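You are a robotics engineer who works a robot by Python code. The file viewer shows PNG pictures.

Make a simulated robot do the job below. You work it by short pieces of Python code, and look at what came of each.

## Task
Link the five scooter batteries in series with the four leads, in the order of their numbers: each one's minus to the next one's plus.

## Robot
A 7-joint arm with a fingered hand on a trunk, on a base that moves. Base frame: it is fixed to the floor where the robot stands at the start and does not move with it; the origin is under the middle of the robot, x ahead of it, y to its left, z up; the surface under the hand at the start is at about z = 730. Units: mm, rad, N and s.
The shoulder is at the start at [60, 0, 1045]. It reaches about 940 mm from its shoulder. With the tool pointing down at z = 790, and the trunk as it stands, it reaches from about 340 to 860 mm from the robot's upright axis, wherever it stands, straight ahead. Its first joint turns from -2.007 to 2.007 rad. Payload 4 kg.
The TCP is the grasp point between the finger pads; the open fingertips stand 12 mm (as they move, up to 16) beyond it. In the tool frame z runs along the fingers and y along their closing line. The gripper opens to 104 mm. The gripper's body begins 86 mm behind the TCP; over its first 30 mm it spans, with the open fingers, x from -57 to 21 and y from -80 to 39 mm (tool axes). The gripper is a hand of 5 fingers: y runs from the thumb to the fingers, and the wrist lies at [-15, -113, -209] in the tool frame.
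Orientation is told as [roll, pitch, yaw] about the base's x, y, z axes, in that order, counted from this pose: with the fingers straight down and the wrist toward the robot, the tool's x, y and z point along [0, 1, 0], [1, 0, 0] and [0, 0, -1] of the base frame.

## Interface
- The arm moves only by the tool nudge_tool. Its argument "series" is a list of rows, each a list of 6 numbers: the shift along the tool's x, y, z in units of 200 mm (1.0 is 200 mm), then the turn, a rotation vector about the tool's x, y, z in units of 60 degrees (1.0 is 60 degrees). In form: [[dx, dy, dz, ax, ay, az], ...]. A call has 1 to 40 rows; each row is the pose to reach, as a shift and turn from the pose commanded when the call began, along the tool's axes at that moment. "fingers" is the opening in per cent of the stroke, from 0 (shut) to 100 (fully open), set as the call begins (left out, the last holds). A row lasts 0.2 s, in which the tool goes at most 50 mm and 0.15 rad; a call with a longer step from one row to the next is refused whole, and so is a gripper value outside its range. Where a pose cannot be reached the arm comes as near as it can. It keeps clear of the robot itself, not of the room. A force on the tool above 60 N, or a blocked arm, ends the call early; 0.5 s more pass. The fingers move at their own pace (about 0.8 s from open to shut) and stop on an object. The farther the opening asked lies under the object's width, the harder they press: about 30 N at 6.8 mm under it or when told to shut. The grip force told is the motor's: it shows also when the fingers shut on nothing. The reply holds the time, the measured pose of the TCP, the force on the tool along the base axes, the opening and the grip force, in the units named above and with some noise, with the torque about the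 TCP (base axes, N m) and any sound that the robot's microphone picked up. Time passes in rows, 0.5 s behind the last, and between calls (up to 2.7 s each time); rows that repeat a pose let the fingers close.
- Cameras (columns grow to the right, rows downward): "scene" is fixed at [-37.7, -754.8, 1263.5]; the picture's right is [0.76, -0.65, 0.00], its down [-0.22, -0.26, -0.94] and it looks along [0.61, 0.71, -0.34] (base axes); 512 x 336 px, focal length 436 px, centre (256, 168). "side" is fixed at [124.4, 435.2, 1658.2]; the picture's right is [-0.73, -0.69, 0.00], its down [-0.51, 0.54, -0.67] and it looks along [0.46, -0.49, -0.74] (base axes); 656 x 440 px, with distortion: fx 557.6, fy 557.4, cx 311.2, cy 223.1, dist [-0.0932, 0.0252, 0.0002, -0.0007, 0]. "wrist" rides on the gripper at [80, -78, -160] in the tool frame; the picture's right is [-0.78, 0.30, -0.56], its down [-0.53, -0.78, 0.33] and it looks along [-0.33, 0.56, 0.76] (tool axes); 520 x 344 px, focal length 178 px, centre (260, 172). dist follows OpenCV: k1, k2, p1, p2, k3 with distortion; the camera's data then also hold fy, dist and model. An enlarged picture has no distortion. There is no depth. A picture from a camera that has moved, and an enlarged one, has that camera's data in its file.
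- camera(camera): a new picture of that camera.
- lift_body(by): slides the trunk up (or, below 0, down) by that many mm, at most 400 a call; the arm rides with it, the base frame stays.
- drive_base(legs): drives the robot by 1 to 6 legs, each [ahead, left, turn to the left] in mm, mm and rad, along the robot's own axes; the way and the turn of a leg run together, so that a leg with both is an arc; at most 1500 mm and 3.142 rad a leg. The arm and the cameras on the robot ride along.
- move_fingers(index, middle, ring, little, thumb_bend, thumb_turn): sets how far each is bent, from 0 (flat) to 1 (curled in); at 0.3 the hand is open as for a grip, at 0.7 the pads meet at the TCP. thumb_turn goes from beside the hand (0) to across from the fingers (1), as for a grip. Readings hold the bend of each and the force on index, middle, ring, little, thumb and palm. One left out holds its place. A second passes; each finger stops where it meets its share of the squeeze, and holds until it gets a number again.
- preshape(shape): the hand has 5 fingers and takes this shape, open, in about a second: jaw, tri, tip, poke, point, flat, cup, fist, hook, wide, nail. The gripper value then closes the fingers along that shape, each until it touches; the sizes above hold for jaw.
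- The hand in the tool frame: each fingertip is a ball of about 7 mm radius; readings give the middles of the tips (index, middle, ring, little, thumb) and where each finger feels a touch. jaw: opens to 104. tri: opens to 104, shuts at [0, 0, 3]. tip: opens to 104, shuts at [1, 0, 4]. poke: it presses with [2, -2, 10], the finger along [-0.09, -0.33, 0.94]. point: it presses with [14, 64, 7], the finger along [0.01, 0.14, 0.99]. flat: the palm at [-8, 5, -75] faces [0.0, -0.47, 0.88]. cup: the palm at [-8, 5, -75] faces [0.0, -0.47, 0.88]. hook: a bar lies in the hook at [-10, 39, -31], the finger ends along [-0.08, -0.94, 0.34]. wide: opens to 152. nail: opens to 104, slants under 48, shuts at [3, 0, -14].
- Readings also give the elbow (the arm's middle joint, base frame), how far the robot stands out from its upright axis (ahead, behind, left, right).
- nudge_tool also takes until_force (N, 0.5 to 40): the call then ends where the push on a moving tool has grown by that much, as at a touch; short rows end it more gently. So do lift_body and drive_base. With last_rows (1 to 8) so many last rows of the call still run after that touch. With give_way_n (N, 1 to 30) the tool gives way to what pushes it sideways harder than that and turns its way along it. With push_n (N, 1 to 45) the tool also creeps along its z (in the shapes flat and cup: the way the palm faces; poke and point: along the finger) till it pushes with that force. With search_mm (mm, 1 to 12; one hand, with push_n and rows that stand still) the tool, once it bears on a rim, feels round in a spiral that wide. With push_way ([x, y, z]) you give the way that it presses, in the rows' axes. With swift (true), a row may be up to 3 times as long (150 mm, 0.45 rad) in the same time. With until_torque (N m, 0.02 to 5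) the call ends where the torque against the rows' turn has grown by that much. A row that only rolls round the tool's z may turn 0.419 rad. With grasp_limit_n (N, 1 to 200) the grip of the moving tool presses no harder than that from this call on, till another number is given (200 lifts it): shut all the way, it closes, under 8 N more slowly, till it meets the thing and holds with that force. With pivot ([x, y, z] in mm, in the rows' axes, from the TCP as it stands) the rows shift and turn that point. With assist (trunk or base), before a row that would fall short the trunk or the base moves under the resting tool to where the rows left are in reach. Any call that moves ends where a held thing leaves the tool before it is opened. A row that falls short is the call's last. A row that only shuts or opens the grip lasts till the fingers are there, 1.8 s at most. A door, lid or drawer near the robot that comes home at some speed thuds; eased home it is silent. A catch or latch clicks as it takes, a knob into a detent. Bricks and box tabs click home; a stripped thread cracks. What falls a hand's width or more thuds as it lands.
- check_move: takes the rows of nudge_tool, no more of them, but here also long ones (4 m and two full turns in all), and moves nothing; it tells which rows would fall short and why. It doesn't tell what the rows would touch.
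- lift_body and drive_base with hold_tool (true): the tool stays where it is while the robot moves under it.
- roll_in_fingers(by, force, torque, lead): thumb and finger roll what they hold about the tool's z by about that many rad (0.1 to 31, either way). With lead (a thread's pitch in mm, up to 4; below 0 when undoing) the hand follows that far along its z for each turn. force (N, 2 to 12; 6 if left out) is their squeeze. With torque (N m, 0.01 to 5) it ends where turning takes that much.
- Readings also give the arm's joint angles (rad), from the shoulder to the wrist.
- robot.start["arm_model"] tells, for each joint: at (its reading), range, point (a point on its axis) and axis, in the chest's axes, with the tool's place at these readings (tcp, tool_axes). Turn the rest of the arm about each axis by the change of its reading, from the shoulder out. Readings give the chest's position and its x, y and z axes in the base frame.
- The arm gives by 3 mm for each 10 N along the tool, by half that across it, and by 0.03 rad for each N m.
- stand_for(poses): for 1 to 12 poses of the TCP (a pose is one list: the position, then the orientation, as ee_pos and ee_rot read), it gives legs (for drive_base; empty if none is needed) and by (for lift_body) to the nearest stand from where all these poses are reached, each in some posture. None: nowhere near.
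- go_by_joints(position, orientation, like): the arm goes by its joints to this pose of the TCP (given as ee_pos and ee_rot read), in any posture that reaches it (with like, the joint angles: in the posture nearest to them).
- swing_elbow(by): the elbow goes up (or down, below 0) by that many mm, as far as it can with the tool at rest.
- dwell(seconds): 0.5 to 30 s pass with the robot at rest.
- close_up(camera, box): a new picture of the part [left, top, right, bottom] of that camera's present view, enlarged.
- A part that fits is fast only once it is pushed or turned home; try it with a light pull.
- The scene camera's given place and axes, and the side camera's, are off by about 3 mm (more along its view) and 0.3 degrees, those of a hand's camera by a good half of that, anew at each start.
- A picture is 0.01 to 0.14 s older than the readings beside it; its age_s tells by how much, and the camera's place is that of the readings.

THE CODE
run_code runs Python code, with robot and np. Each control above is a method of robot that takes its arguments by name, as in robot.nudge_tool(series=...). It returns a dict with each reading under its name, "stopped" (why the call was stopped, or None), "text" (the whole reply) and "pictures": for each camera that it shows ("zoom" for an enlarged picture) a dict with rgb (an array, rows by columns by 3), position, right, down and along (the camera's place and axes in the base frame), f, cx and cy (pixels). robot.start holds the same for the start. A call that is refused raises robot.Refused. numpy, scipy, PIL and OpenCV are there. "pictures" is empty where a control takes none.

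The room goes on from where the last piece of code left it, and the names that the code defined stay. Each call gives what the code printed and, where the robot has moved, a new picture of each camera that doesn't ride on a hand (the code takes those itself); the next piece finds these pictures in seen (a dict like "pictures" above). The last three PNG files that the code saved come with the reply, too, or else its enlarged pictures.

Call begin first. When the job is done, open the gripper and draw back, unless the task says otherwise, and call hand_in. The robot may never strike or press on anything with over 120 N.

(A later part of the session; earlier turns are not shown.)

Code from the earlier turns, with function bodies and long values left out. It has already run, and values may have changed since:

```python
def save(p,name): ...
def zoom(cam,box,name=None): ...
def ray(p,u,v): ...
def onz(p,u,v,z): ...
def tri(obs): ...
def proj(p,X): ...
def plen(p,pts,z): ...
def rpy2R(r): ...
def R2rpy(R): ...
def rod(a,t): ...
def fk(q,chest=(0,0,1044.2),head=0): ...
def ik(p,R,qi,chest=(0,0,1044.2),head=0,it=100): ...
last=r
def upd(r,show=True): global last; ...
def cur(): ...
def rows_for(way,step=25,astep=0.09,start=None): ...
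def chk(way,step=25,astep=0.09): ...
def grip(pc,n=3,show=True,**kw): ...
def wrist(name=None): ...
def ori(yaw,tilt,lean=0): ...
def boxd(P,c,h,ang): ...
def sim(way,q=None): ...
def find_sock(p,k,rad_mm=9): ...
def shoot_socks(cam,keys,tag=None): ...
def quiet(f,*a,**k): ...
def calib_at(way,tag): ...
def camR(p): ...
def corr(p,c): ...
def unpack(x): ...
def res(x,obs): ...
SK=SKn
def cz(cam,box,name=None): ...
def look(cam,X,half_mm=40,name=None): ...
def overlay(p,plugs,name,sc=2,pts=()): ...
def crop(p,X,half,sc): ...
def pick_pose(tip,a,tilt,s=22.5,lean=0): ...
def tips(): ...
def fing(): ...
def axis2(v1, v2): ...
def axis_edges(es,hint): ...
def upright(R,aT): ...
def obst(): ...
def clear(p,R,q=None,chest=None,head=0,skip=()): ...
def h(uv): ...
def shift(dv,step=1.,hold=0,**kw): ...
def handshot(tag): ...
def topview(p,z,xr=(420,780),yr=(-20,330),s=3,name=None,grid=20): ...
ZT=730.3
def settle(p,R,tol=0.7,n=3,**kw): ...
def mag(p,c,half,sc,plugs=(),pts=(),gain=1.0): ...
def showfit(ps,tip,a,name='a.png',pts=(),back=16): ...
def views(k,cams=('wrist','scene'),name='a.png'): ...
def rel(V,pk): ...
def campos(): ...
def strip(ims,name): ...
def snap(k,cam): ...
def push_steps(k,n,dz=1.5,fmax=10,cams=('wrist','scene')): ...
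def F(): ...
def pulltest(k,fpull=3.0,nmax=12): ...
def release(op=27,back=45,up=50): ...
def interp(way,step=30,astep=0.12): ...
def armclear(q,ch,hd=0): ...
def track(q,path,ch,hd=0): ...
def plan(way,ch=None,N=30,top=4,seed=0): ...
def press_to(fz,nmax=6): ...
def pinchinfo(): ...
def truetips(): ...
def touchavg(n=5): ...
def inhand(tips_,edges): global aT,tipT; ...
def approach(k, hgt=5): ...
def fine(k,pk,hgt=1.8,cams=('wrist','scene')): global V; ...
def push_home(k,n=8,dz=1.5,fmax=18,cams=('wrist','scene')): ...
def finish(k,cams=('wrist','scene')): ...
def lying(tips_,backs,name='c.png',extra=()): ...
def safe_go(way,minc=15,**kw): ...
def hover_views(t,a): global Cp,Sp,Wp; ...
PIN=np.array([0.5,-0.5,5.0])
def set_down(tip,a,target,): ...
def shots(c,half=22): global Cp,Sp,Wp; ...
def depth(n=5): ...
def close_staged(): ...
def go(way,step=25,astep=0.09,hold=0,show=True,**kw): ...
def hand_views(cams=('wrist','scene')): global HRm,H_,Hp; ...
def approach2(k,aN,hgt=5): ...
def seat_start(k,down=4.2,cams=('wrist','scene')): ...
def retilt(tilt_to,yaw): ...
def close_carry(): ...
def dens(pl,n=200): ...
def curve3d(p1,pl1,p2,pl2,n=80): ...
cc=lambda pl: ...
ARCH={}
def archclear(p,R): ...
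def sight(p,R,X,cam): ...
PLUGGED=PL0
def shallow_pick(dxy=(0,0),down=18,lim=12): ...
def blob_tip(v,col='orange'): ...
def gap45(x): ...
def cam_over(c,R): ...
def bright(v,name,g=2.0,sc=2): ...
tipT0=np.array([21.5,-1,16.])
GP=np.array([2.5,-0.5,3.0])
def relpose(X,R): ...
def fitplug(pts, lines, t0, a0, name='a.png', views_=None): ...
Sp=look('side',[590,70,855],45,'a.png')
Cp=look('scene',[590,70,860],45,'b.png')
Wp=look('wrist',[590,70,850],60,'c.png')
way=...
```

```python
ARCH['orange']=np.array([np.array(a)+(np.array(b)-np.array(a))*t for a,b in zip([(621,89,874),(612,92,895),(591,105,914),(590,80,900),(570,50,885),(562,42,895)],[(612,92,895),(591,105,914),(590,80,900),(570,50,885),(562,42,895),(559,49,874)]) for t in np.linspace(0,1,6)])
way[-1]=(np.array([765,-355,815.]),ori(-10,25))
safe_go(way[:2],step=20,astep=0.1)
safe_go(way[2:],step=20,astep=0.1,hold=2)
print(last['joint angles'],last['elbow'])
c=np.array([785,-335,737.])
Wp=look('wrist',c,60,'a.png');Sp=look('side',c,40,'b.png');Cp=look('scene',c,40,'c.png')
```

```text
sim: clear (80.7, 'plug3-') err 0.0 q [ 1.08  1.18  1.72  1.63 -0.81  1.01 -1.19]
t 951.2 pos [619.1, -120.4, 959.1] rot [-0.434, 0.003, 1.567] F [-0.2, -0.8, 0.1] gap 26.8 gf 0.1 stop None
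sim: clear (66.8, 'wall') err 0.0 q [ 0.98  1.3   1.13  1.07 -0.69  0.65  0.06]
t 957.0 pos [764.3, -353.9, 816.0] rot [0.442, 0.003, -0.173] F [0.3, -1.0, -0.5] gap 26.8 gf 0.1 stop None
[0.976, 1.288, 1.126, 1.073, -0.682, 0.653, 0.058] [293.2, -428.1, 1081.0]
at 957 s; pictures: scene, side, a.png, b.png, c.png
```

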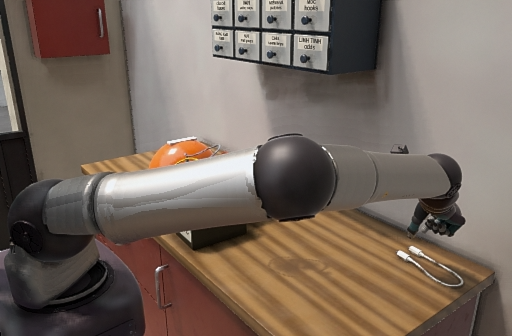

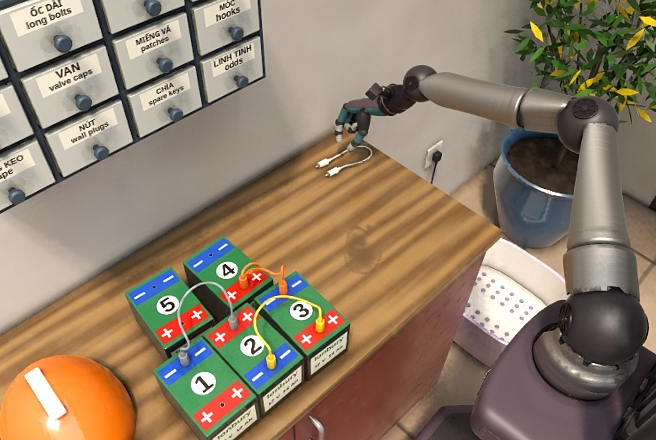

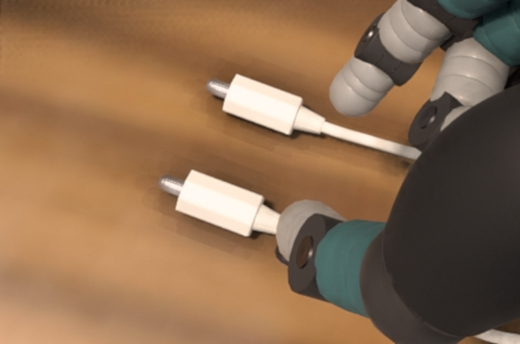

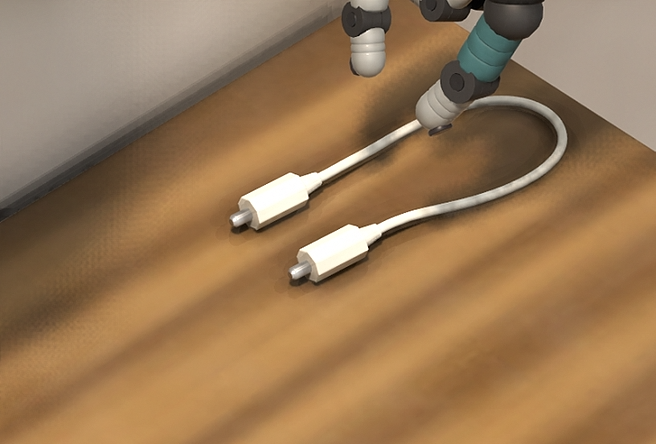

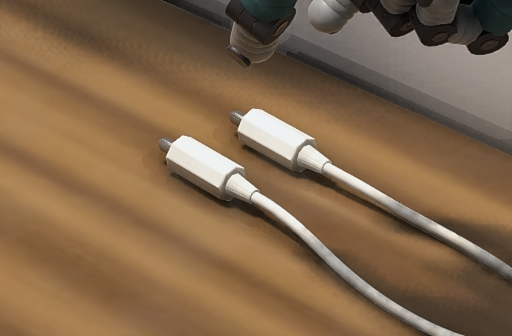

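```python
tW,aW=lying([(Wp,160,183),(Sp,289,276),(Cp,159,142)],[(Wp,277,224),(Sp,380,231),(Cp,255,196)],'a.png')
print(tri([(Wp,208,86),(Sp,230,222),(Cp,230,116)]))
ch=np.array([46,-148,1043.])
for k in ('5+','4-'):
  print(k)
  for psi in range(-60,220,15):
    R=ori(psi,-55);p=SK[k]-[0,0,9.5]-R@tipT0
    best=None
    for s_ in ([-0.3,0.8,0.1,1.4,-0.4,0.3,0.8],[0.7,1.8,1.7,1.5,-0.9,0.9,-2.2],[-1.2,1.2,-1.2,1.2,0.3,0.8,1.5]):
        q,e=ik(p,R,np.array(s_,float),ch,it=80)
        if best is None or e<best[1]: best=(q,e)
    print(psi,clear(p,R,best[0],ch),archclear(p,R),archclear(p+[0,0,25],R)['gray'],'sight',sight(p+[0,0,12],R,SK[k]+[0,0,2],'scene'),sight(p+[0,0,12],R,SK[k]+[0,0,2],'side'),round(best[1],4))
```

```text
tip [ 774.4  -301.15  737.25] [1.28, 0.69, 0.81] back [ 766.57 -344.96  737.99] [1.4, 1.28, 0.74] len 44.5 yaw -10.1 mid [ 770.44 -323.3   737.63]
(array([ 813.51, -308.12,  737.09]), [1.28, 0.75, 0.86])
5+
-60 (-59.9, 'bat4') {'gray': 17, 'yellow': 142, 'orange': 107} 14 sight 15 -1 1.2012
-45 (-39.6, 'plug4+') {'gray': 18, 'yellow': 139, 'orange': 113} 11 sight 17 -3 1.0454
-30 (-26.1, 'plug2+') {'gray': 18, 'yellow': 136, 'orange': 116} 8 sight 17 -4 0.8576
-15 (-2.9, 'plug1-') {'gray': 16, 'yellow': 134, 'orange': 119} 2 sight 16 -2 0.6134
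0 (6.0, 'plug1-') {'gray': 7, 'yellow': 127, 'orange': 119} -5 sight 14 -5 0.0
15 (-3.1, 'plug1-') {'gray': -6, 'yellow': 111, 'orange': 117} -9 sight 13 -10 0.0
30 (-1.0, 'plug1-') {'gray': -11, 'yellow': 84, 'orange': 114} -5 sight 12 -10 0.0
45 (3.0, 'plug1-') {'gray': -2, 'yellow': 57, 'orange': 108} 1 sight 11 -14 0.0
60 (3.3, 'plug1-') {'gray': -2, 'yellow': 30, 'orange': 90} 1 sight 12 -10 0.0
75 (-6.4, 'plug1-') {'gray': -7, 'yellow': 10, 'orange': 64} -3 sight 13 -10 0.0
90 (-7.5, 'plug1-') {'gray': -11, 'yellow': -3, 'orange': 37} -3 sight 14 -10 0.0
105 (-0.7, 'plug2+') {'gray': -8, 'yellow': 0, 'orange': 10} -6 sight 16 -3 0.0
120 (6.3, 'plug2+') {'gray': -11, 'yellow': -8, 'orange': -15} -6 sight -4 -7 0.0
135 (-7.3, 'plug3-') {'gray': -9, 'yellow': 35, 'orange': -20} -2 sight 19 -6 0.0
150 (-5.0, 'plug2+') {'gray': -12, 'yellow': 49, 'orange': -1} -1 sight 19 -5 0.0
165 (1.6, 'plug2+') {'gray': -7, 'yellow': 58, 'orange': 15} -4 sight 19 -5 0.0
180 (13.4, 'bat5') {'gray': -16, 'yellow': 71, 'orange': 25} -9 sight 15 -4 0.0
195 (13.4, 'bat5') {'gray': -6, 'yellow': 88, 'orange': 36} -9 sight 12 -1 0.3592
210 (13.4, 'bat5') {'gray': -5, 'yellow': 95, 'orange': 44} -4 sight 12 3 0.6863
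4-
-60 (13.4, 'bat4') {'gray': 105, 'yellow': 176, 'orange': 87} 102 sight 16 0 1.1377
-45 (-1.8, 'bat4') {'gray': 79, 'yellow': 174, 'orange': 85} 86 sight 18 -1 0.9673
-30 (-7.0, 'plug4+') {'gray': 52, 'yellow': 168, 'orange': 82} 61 sight 16 -1 0.7585
-15 (13.4, 'bat4') {'gray': 25, 'yellow': 141, 'orange': 73} 37 sight 15 -1 0.0
0 (13.4, 'bat4') {'gray': 2, 'yellow': 104, 'orange': 59} 18 sight 13 -5 0.0
15 (-10.1, 'plug1-') {'gray': -19, 'yellow': 61, 'orange': 42} -2 sight 12 -9 0.0
30 (13.4, 'bat4') {'gray': -16, 'yellow': 30, 'orange': 14} 5 sight 11 -30 0.0
45 (8.5, 'plug4+') {'gray': -2, 'yellow': 1, 'orange': -9} 16 sight 11 -17 0.0
60 (3.3, 'plug4+') {'gray': 20, 'yellow': -4, 'orange': -14} 22 sight 12 -22 0.0
75 (8.3, 'plug4+') {'gray': 31, 'yellow': -9, 'orange': -1} 34 sight 13 -9 0.0
90 (5.5, 'plug4+') {'gray': 41, 'yellow': 43, 'orange': 1} 39 sight 15 -7 0.0
105 (3.7, 'plug4+') {'gray': 53, 'yellow': 89, 'orange': 12} 52 sight 10 -5 0.0
120 (3.9, 'plug4+') {'gray': 69, 'yellow': 99, 'orange': 14} 69 sight 8 -8 0.0
135 (13.4, 'bat4') {'gray': 80, 'yellow': 108, 'orange': 29} 79 sight 19 -4 0.0
150 (13.4, 'bat4') {'gray': 87, 'yellow': 123, 'orange': 45} 86 sight 20 -2 0.0
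165 (13.4, 'bat4') {'gray': 95, 'yellow': 140, 'orange': 52} 95 sight 17 -3 0.0
180 (13.2, 'wall') {'gray': 103, 'yellow': 146, 'orange': 61} 105 sight 13 -1 0.4294
195 (-22.5, 'wall') {'gray': 112, 'yellow': 154, 'orange': 70} 114 sight 11 2 0.7309
210 (-47.4, 'wall') {'gray': 120, 'yellow': 164, 'orange': 80} 117 sight 12 6 0.9535
at 957 s; pictures: a.png
```

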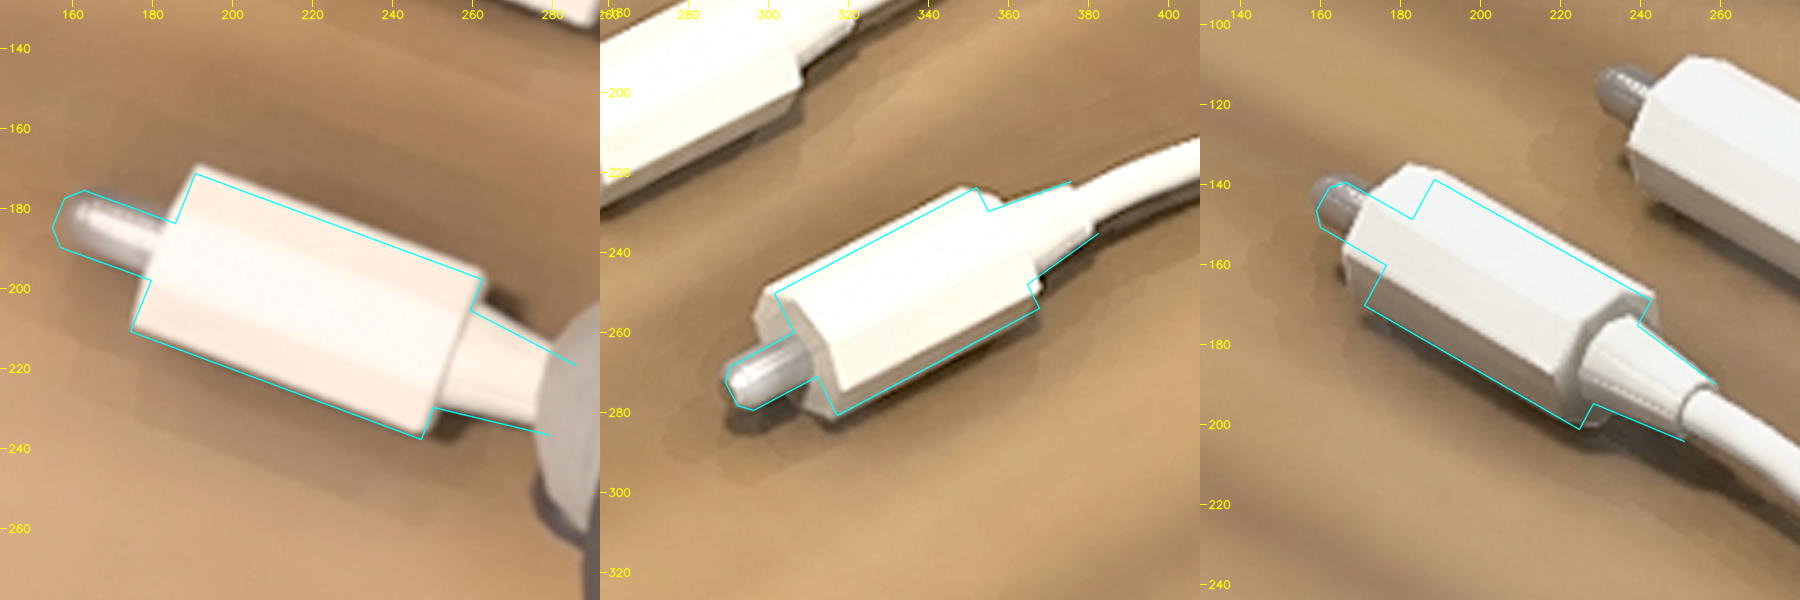

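```python
aW[2]=0;aW/=np.linalg.norm(aW);tW[2]=ZT+7
pg,Rg,yaw=pick_pose(tW,aW,28);print(pg,yaw)
grip(23,n=2,show=False)
safe_go([(pg+[0,0,40],Rg),(pg+[0,0,16],Rg)],step=6,astep=0.05,hold=3,until_force=3,minc=5)
hover_views(tW,aW)
```

```text
[ 770.44 -326.14  741.48] -10.137080894957592
sim: clear (31.8, 'table') err 0.0 q [ 0.95  1.39  1.1   1.09 -0.7   0.54  0.06]
t 961.4 pos [769.6, -325.4, 755.9] rot [0.483, -0.005, -0.173] F [0.7, 0.3, 0.3] gap 24.2 gf 0.0 stop None
tips mid - plug mid [-0.75  0.31 14.15] in tool y -0.7254062994833115 along 0.17636845369992626
at 961 s; pictures: scene, side, a.png
```

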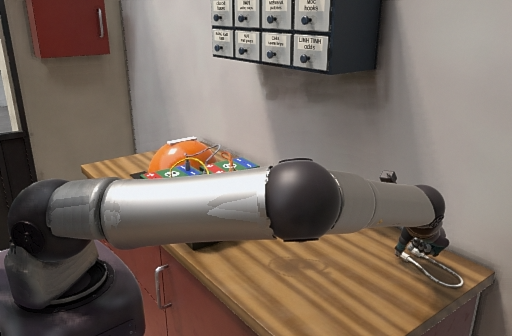

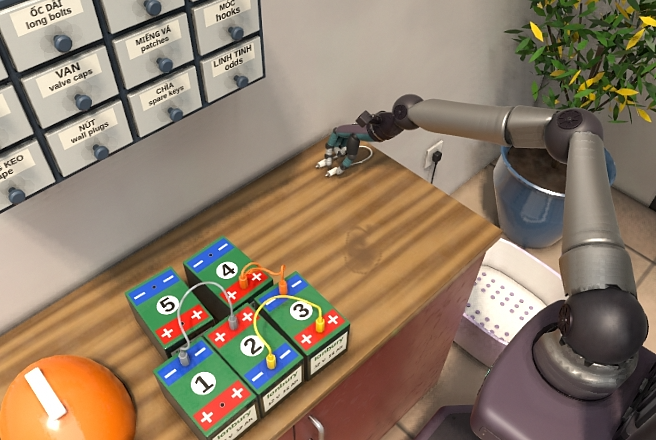

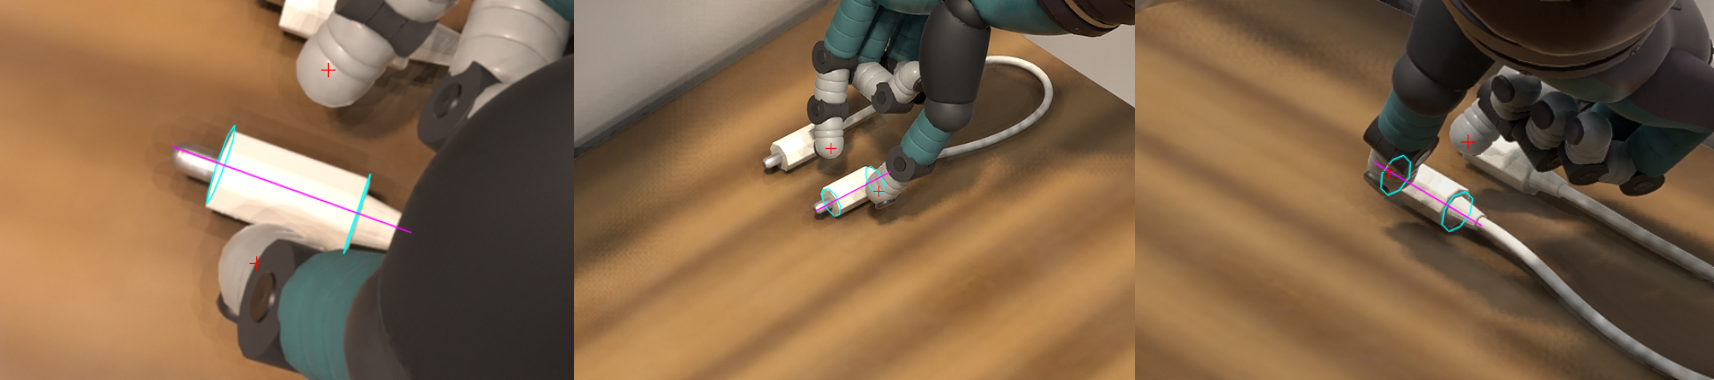

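```python
shallow_pick((0.2,0),down=19,lim=12)
p,R=cur();c=p+R@PIN
Wp=look('wrist',c,25);Sp=look('side',c,25);Cp=look('scene',c,25)
showfit([Wp,Sp,Cp],c+aW*22.5,aW,'a.png',back=22)
R2=ori(-5,28)
wayW=[(np.array([760,-250,760.]),ori(-8,28)),(np.array([735,-70,775.]),ori(-5,28)),(np.array([725,-20,840.]),ori(-5,28)),(np.array([718,20,872.]),ori(-5,28)),(np.array([708,100,866.]),ori(-5,28)),(np.array([704,144,850.]),R2)]
for w in wayW: print(clear(*w),archclear(*w))
sim(wayW)
```

```text
t 963.9 pos [771.6, -324.8, 744.5] rot [0.483, -0.003, -0.173] F [-0.7, -0.9, 0.2] gap 24.7 gf 0.1 stop stopped in row 10: the force on the tool changed by as much as was asked; the commanded pose now lies on the row's line, as far along as the tool got
press [0.34 0.88 2.94] [771.0, -326.4, 742.6] [0.0, 0.1, 0.0, 0.1, 3.2, 0.0] [None, None, None, None, [-6.6, -21.6, 11.3]]
gap 8.5 gf 11.9 ff [10.9, 0.1, 0.1, 0.1, 12.9, 0.1] tips [1.2, 11.0, 4.0] [0.9, -12.9, 3.4] touch [[1.4, 6.6, 3.8], None, None, None, [0.1, -7.6, 5.1]] F [-0.7, 0.06, 3.17]
gap 7.0 gf 5.8 ff [5.1, 0.0, 0.1, 0.0, 5.1, 0.0] tips [0.7, 12.1, 3.7] [0.9, -12.9, 3.4] touch [[-0.2, 6.8, 5.1], None, None, None, [-0.7, -7.3, 4.0]] F [0.14, 0.14, 0.13]
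(34.4, 'table') {'gray': 378, 'yellow': 334, 'orange': 288}
(49.4, 'table') {'gray': 205, 'yellow': 187, 'orange': 133}
(55.8, 'bat4') {'gray': 186, 'yellow': 186, 'orange': 130}
(51.8, 'bat4') {'gray': 152, 'yellow': 162, 'orange': 95}
(37.7, 'plug4+') {'gray': 79, 'yellow': 117, 'orange': 44}
(26.5, 'bat4') {'gray': 46, 'yellow': 90, 'orange': 28}
sim: clear (26.5, 'bat4') err 0.0 q [-0.19  0.76  0.29  1.49 -0.62  0.16  1.15]
at 973 s; pictures: scene, side, a.png
```

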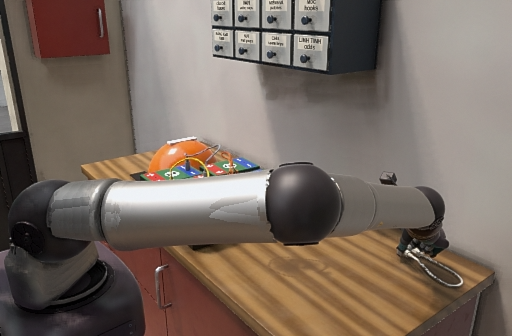

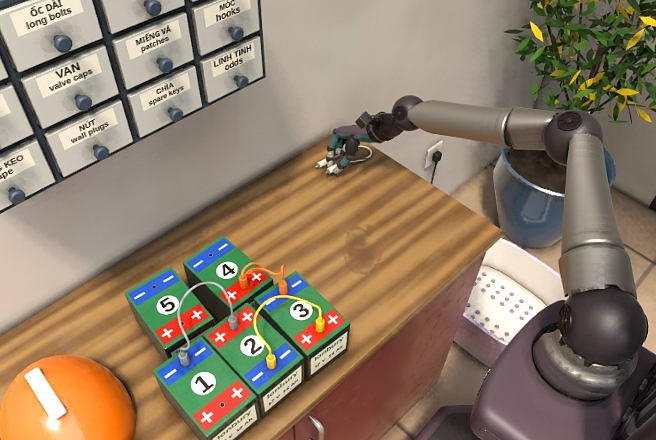

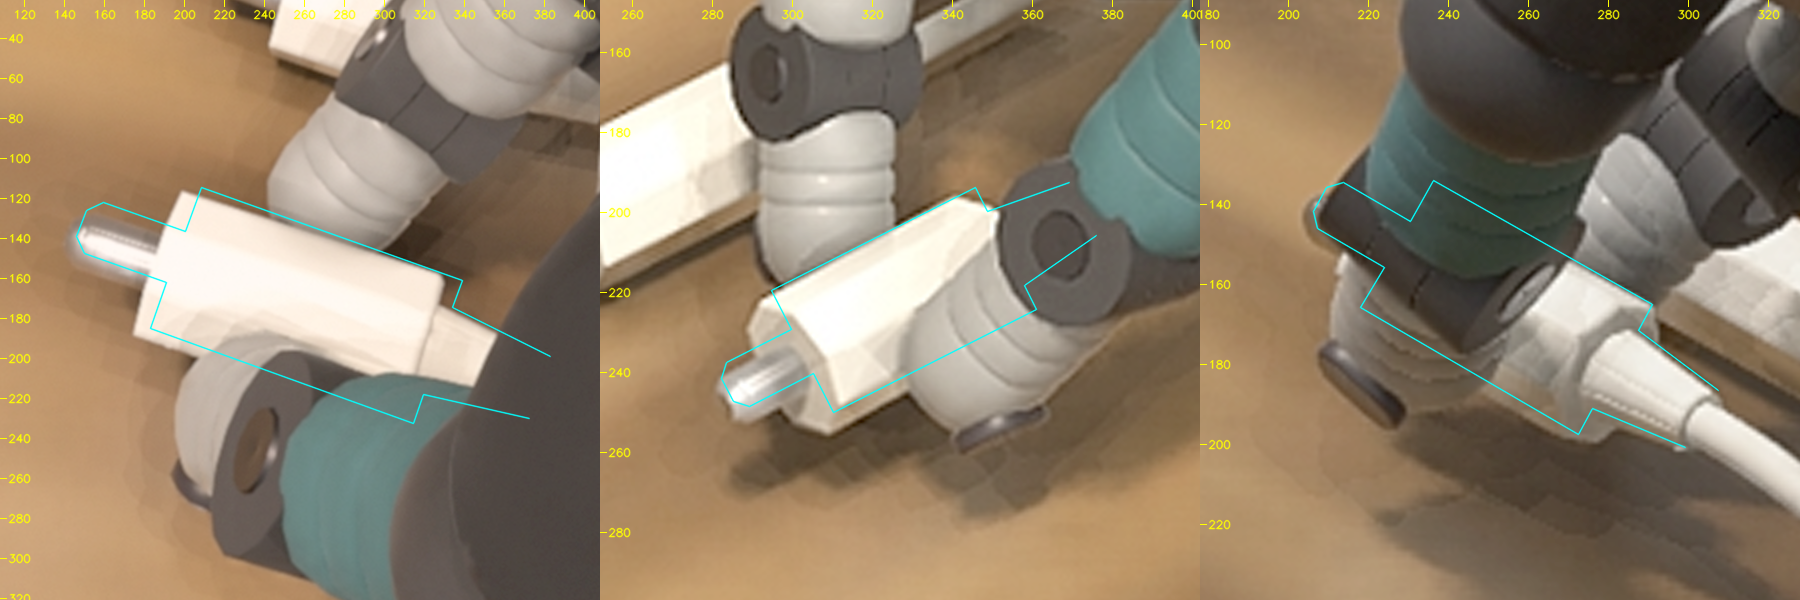

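```python
t1,a1=fitplug([(Wp,141,138,0),(Sp,282,248,0),(Cp,302,194,45.5)],[(Wp,(199,117),(327,157))],c+aW*22.5,aW,'b.png',None)
tT=R.T@(t1-p);aT1=R.T@a1;midT=tT-22.5*aT1;print(tT,aT1,midT)
wayW[0]=(np.array([758,-250,756.]),ori(-8,28));wayW[1]=(np.array([730,-45,762.]),ori(-5,28))
go(wayW[:2],step=14,astep=0.05);pinchinfo()
p,R=cur()
Wp=look('wrist',p+R@midT,25);Sp=look('side',[760,-180,740],120,'b.png')
showfit([Wp],p+R@tT,R@aT1,'a.png',back=22)
```

```text
tip [ 774.07 -299.39  748.53] a [0.13 0.99 0.01] res [ 0.2  0.1  0.1 -0.3 -0.1 -0.1  0.  -0.1  0.  -0. ]
[21.1  -1.32 16.79] [ 0.89 -0.04  0.46] [ 1.12 -0.41  6.47]
t 977.7 pos [730.9, -44.6, 763.2] rot [0.49, 0.0, -0.092] F [0.0, -0.2, -0.1] gap 8.2 gf 5.5 stop None
gap 8.2 gf 5.5 ff [5.0, 0.1, 0.1, 0.0, 4.9, 0.1] tips [0.7, 12.1, 3.7] [1.7, -12.9, 2.8] touch [[0.1, 7.2, 5.4], None, None, None, [1.4, -6.1, 3.9]] F None
at 978 s; pictures: scene, side, b.png, a.png
```

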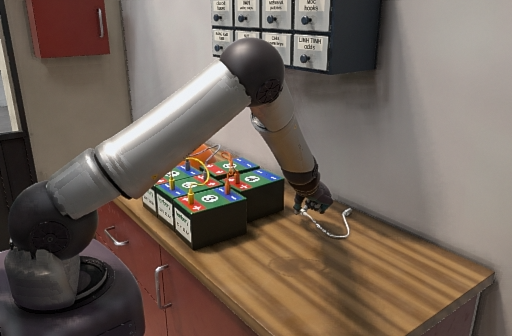

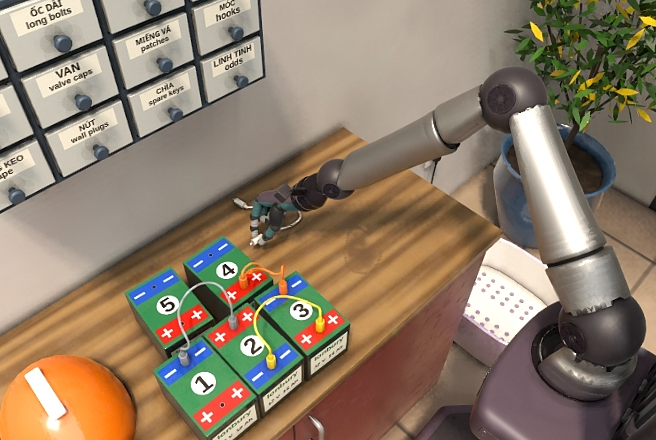

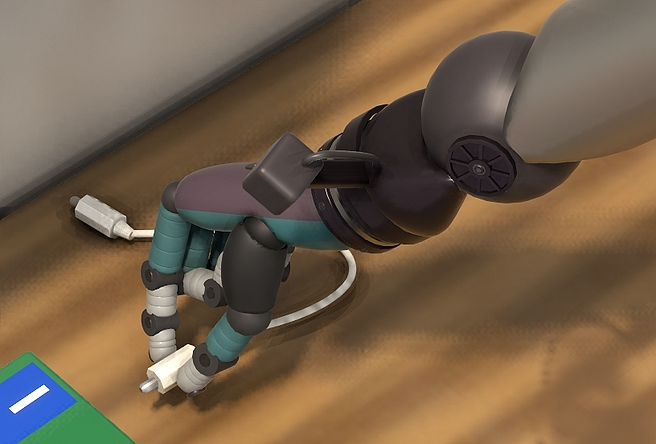

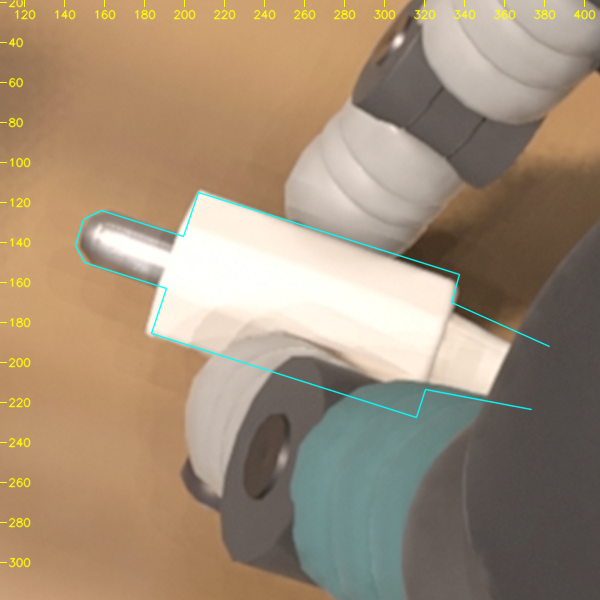

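```python
R2=ori(-7,28)
way=wayW[2:5]+[(np.array([702,147.3,845.])-R2@midT,R2)]
go(way,step=10,astep=0.05,hold=2);pinchinfo()
p,R=cur();c=p+R@midT;print(c)
Wp=look('wrist',c,25);Sp=look('side',c,25);Cp=look('scene',c,25)
showfit([Wp,Sp,Cp],p+R@tT,R@aT1,'a.png',back=22)
look('scene',[770,50,800],90,'b.png');
```

```text
t 984.5 pos [701.5, 143.3, 849.3] rot [0.487, 0.003, -0.117] F [-0.4, -0.7, 0.4] gap 10.0 gf 5.3 stop None
gap 10.0 gf 5.3 ff [5.2, 0.1, 0.1, 0.0, 5.2, 0.0] tips [1.0, 11.2, 3.5] [1.8, -13.8, 2.7] touch [[0.8, 5.6, 4.0], None, None, None, [0.6, -8.3, 3.2]] F [-0.16, 0.3, -0.22]
[701.55 147.34 844.11]
at 985 s; pictures: scene, side, a.png, b.png
```

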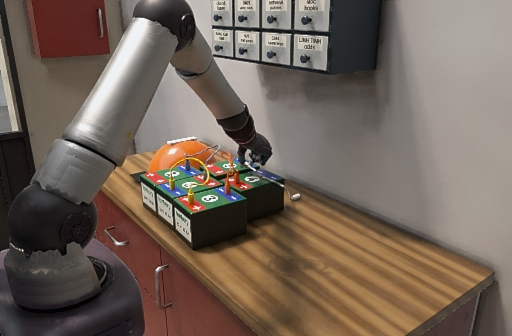

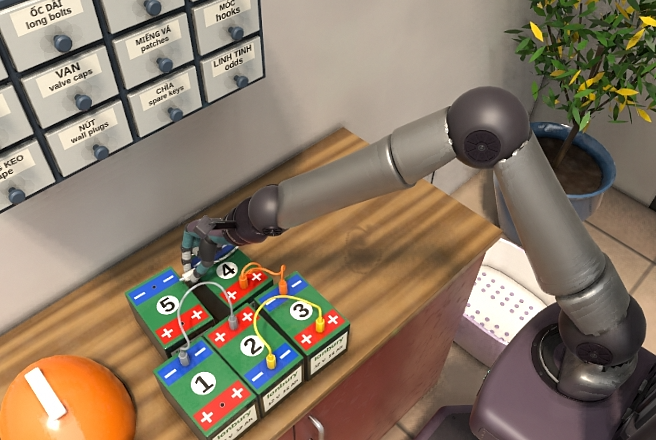

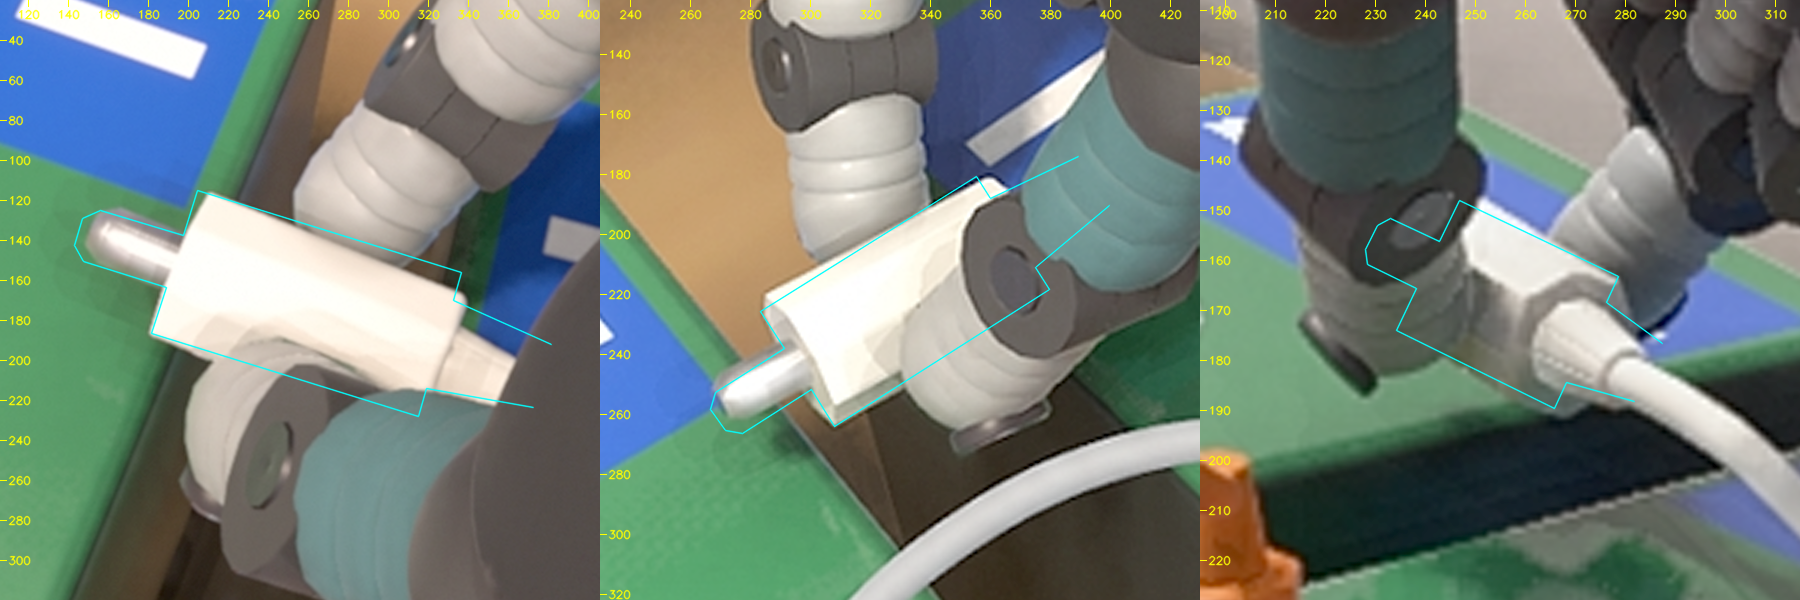

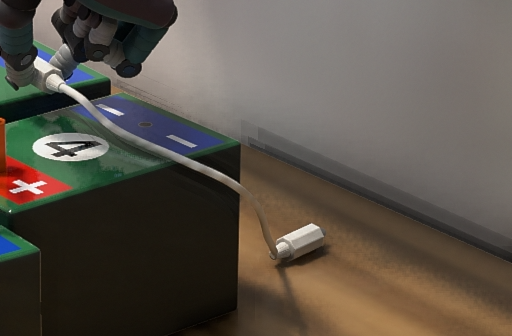

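```python
p,R=cur()
go([(p+[0,15,0],R),(p+[0,0.7,-3],R)],step=4,hold=1,show=False)
shift([0,0,-3],step=1.5,hold=1,until_force=1.5,show=False)
shift([0,0,-7],step=1,until_force=1.2);pinchinfo()
p,R=cur();c=p+R@midT;print('mid',c);tS,aS=p+R@tT,R@aT1
Wp=look('wrist',c,25);Sp=look('side',c,25);Cp=look('scene',c,25)
showfit([Wp,Sp,Cp],tS,aS,'a.png',back=22)
look('scene',[770,50,800],90,'b.png');
```

```text
t 989.5 pos [700.7, 143.8, 839.8] rot [0.487, 0.003, -0.117] F [-0.6, 0.4, 0.4] gap 8.3 gf 5.2 stop stopped in row 6: the force on the tool changed by as much as was asked; the commanded pose now lies on the row's line, as far along as the tool got
gap 8.3 gf 5.2 ff [5.5, 0.1, 0.0, 0.1, 5.8, 0.0] tips [1.0, 11.2, 3.5] [-0.1, -14.6, 3.3] touch [[0.0, 6.3, 5.4], None, None, None, [1.3, -8.4, 4.2]] F None
mid [700.75 147.84 834.61]
at 990 s; pictures: scene, side, a.png, b.png
```

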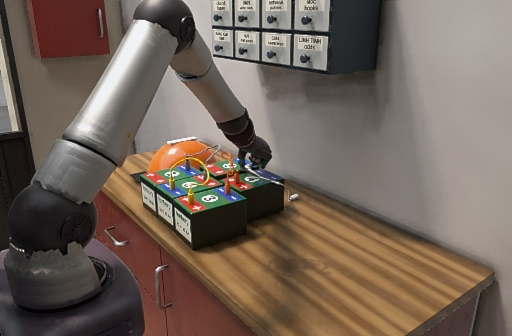

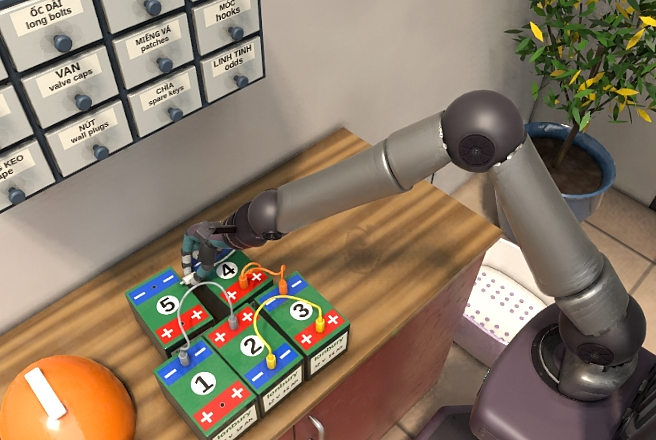

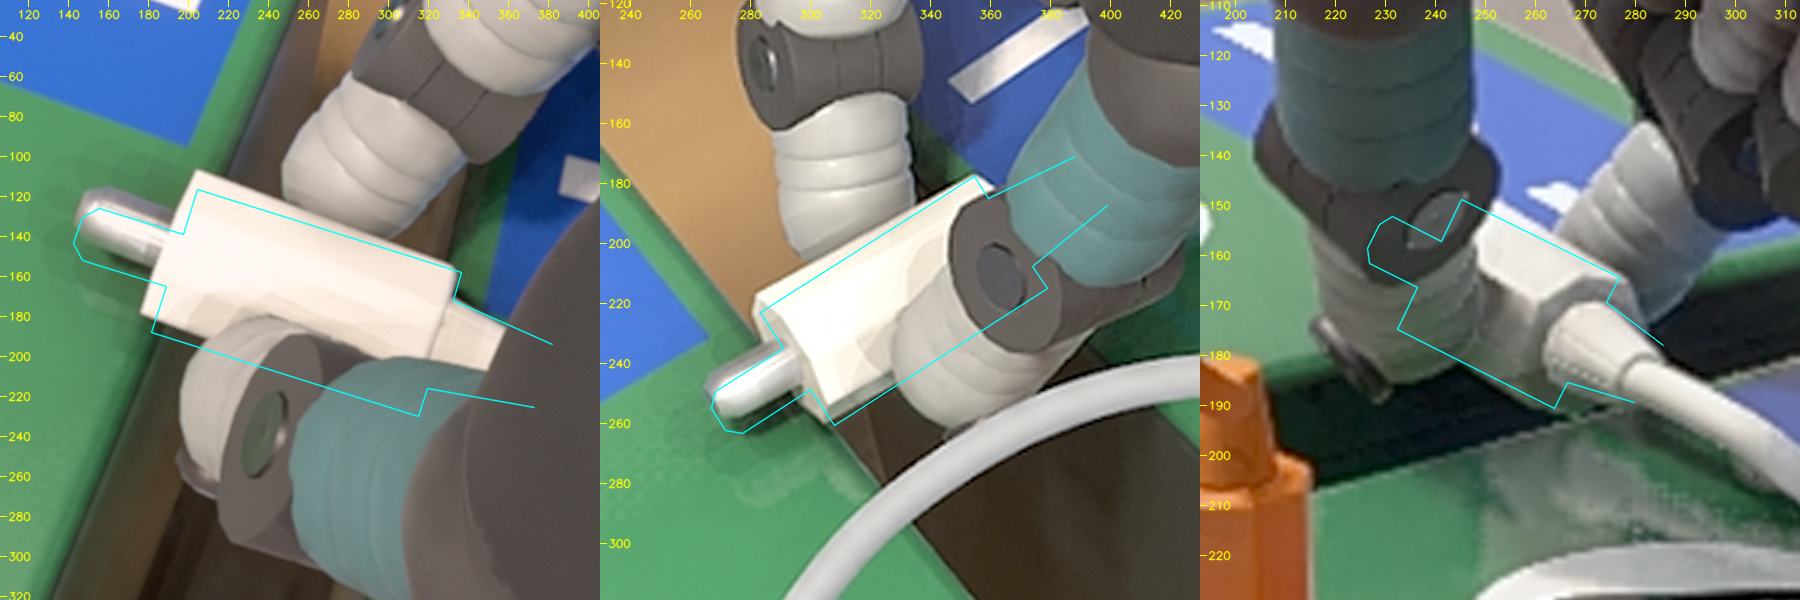

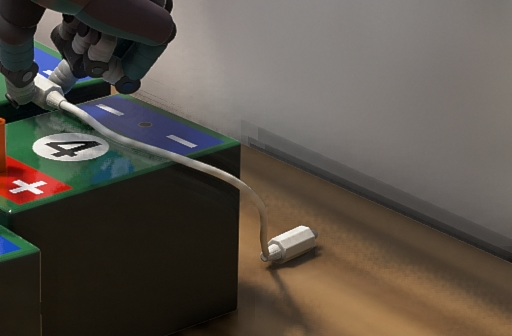

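```python
grip(18,n=4,grasp_limit_n=200)
Wp=look('wrist',c,25);Sp=look('side',c,25);Cp=look('scene',c,25)
showfit([Wp,Sp,Cp],tS,aS,'a.png',back=22)
```

```text
t 991.2 pos [700.7, 143.9, 839.8] rot [0.487, 0.003, -0.117] F [0.1, -0.3, 0.6] gap 16.9 gf 0.0 stop None
at 991 s; pictures: scene, side, a.png
```

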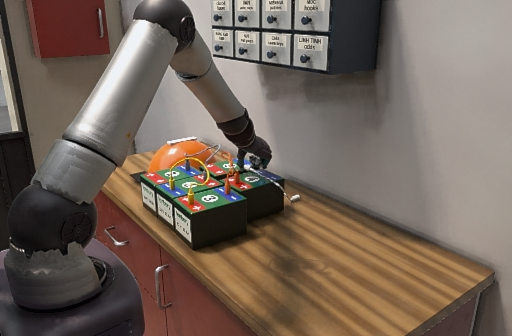

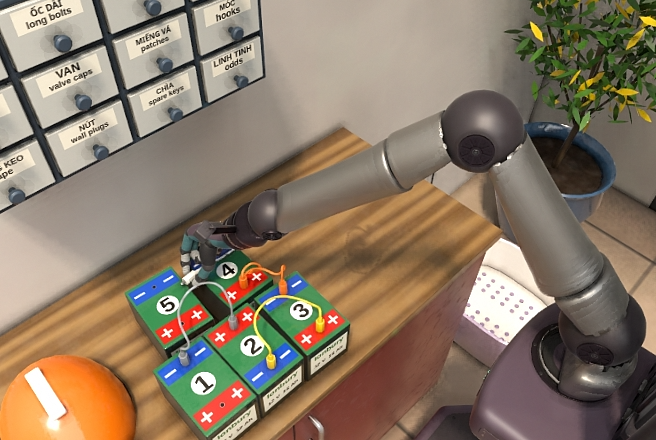

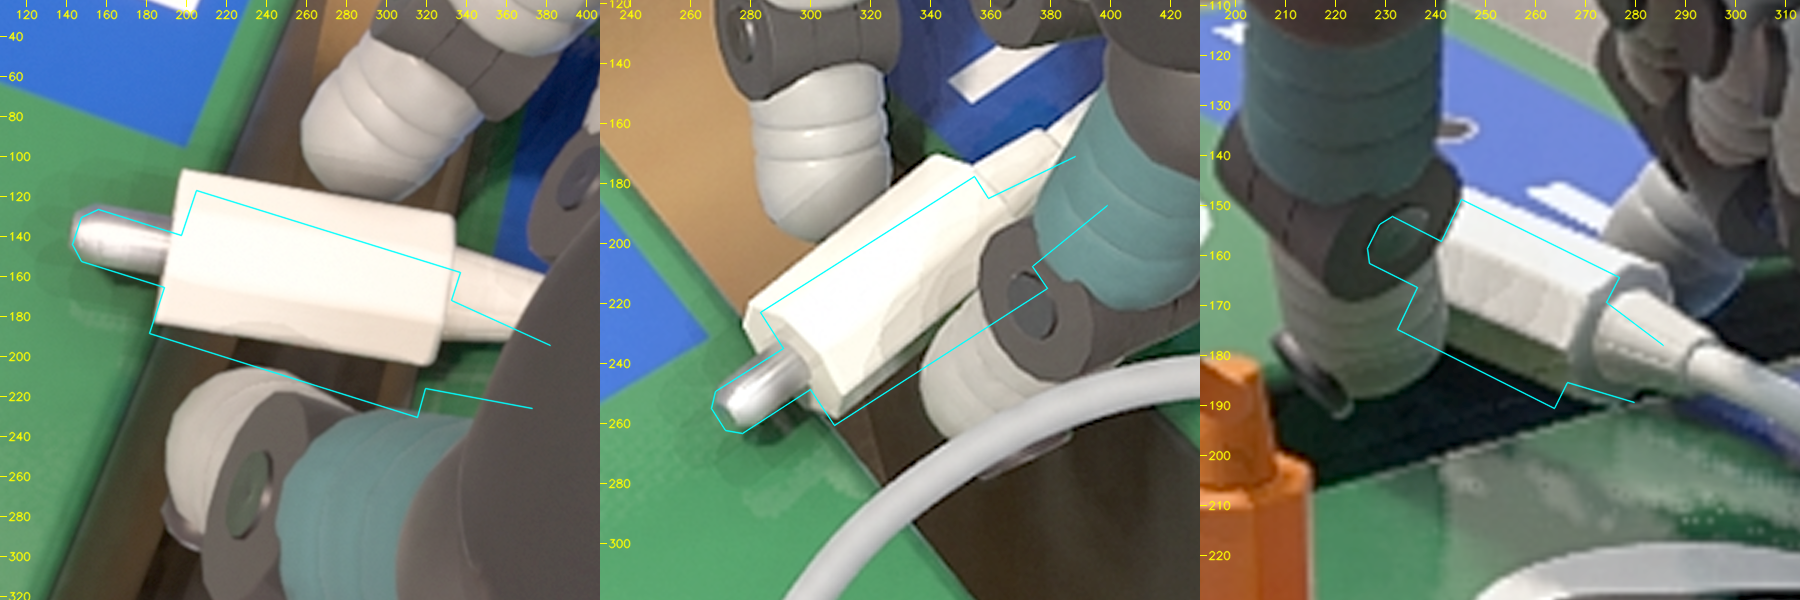

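```python
t2,a2=fitplug([(Wp,143,136,0),(Sp,271,259,0),(Sp,381,169,45.5),(Cp,292.5,182.5,45.5)],[(Wp,(198,107),(333,128)),(Wp,(186,184),(322,204)),(Sp,(280,219),(341,171))],tS,aS,'b.png',[Wp,Sp,Cp])
yw=np.degrees(np.arctan2(a2[1],a2[0]))-90;pt=np.degrees(np.arcsin(-a2[2]));m2=t2-22.5*a2;print('yaw',yw,'pitch',pt,'mid',m2)
```

```text
tip [700.82 170.32 837.07] a [-0.11  0.99  0.08] res [-0.7 -0.1 -0.3  0.2 -0.2  0.2  0.2  0.5 -0.1  0.3 -0.2  0.2 -0.5 -0.4  0.6]
yaw 6.260709453853451 pitch -4.6086169805124655 mid [703.27 148.03 835.26]
at 991 s; pictures: b.png
```

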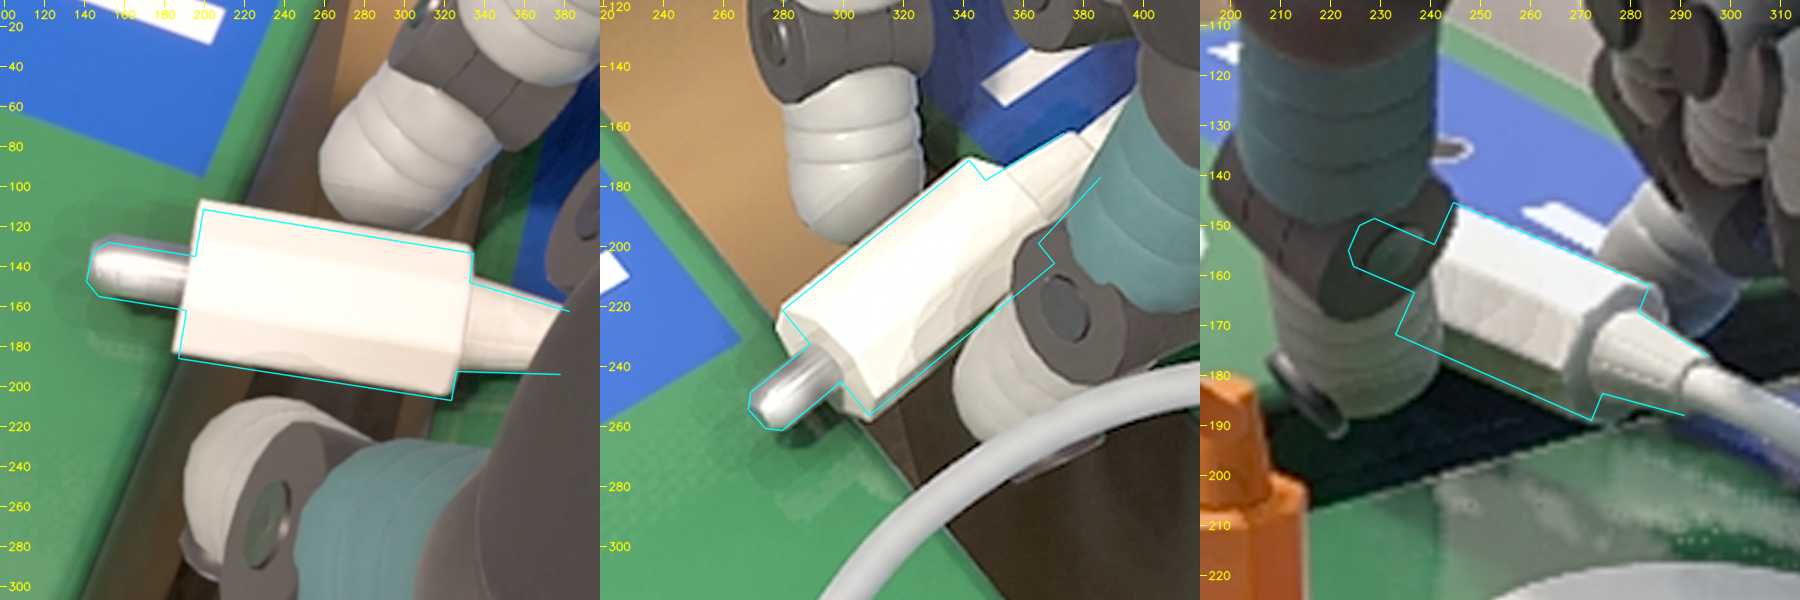

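```python
R2=ori(8,37);p2=np.array([703.2,148.0,835.2])-R2@GP;print(p2,clear(p2,R2),archclear(p2,R2))
go([(p2,R2)],step=1,astep=0.025,hold=2,until_force=2.5);pinchinfo()
Wp=look('wrist',c,25);Sp=look('side',c,25);Cp=look('scene',c,25)
showfit([Wp,Sp,Cp],t2,a2,'a.png',truetips(),back=22)
```

```text
[704.22 144.3  836.09] (8.4, 'bat4') {'gray': 66, 'yellow': 106, 'orange': 34}
t 994.5 pos [706.4, 144.4, 835.1] rot [0.647, -0.002, 0.131] F [-0.3, -0.1, 1.0] gap 16.9 gf 0.1 stop None
gap 16.9 gf 0.1 ff [0.1, 0.1, 0.0, 0.0, 0.0, 0.0] tips [0.3, 17.4, 3.8] [0.5, -18.5, 3.3] touch None F [0.09, 0.43, 0.05]
at 994 s; pictures: scene, side, a.png
```

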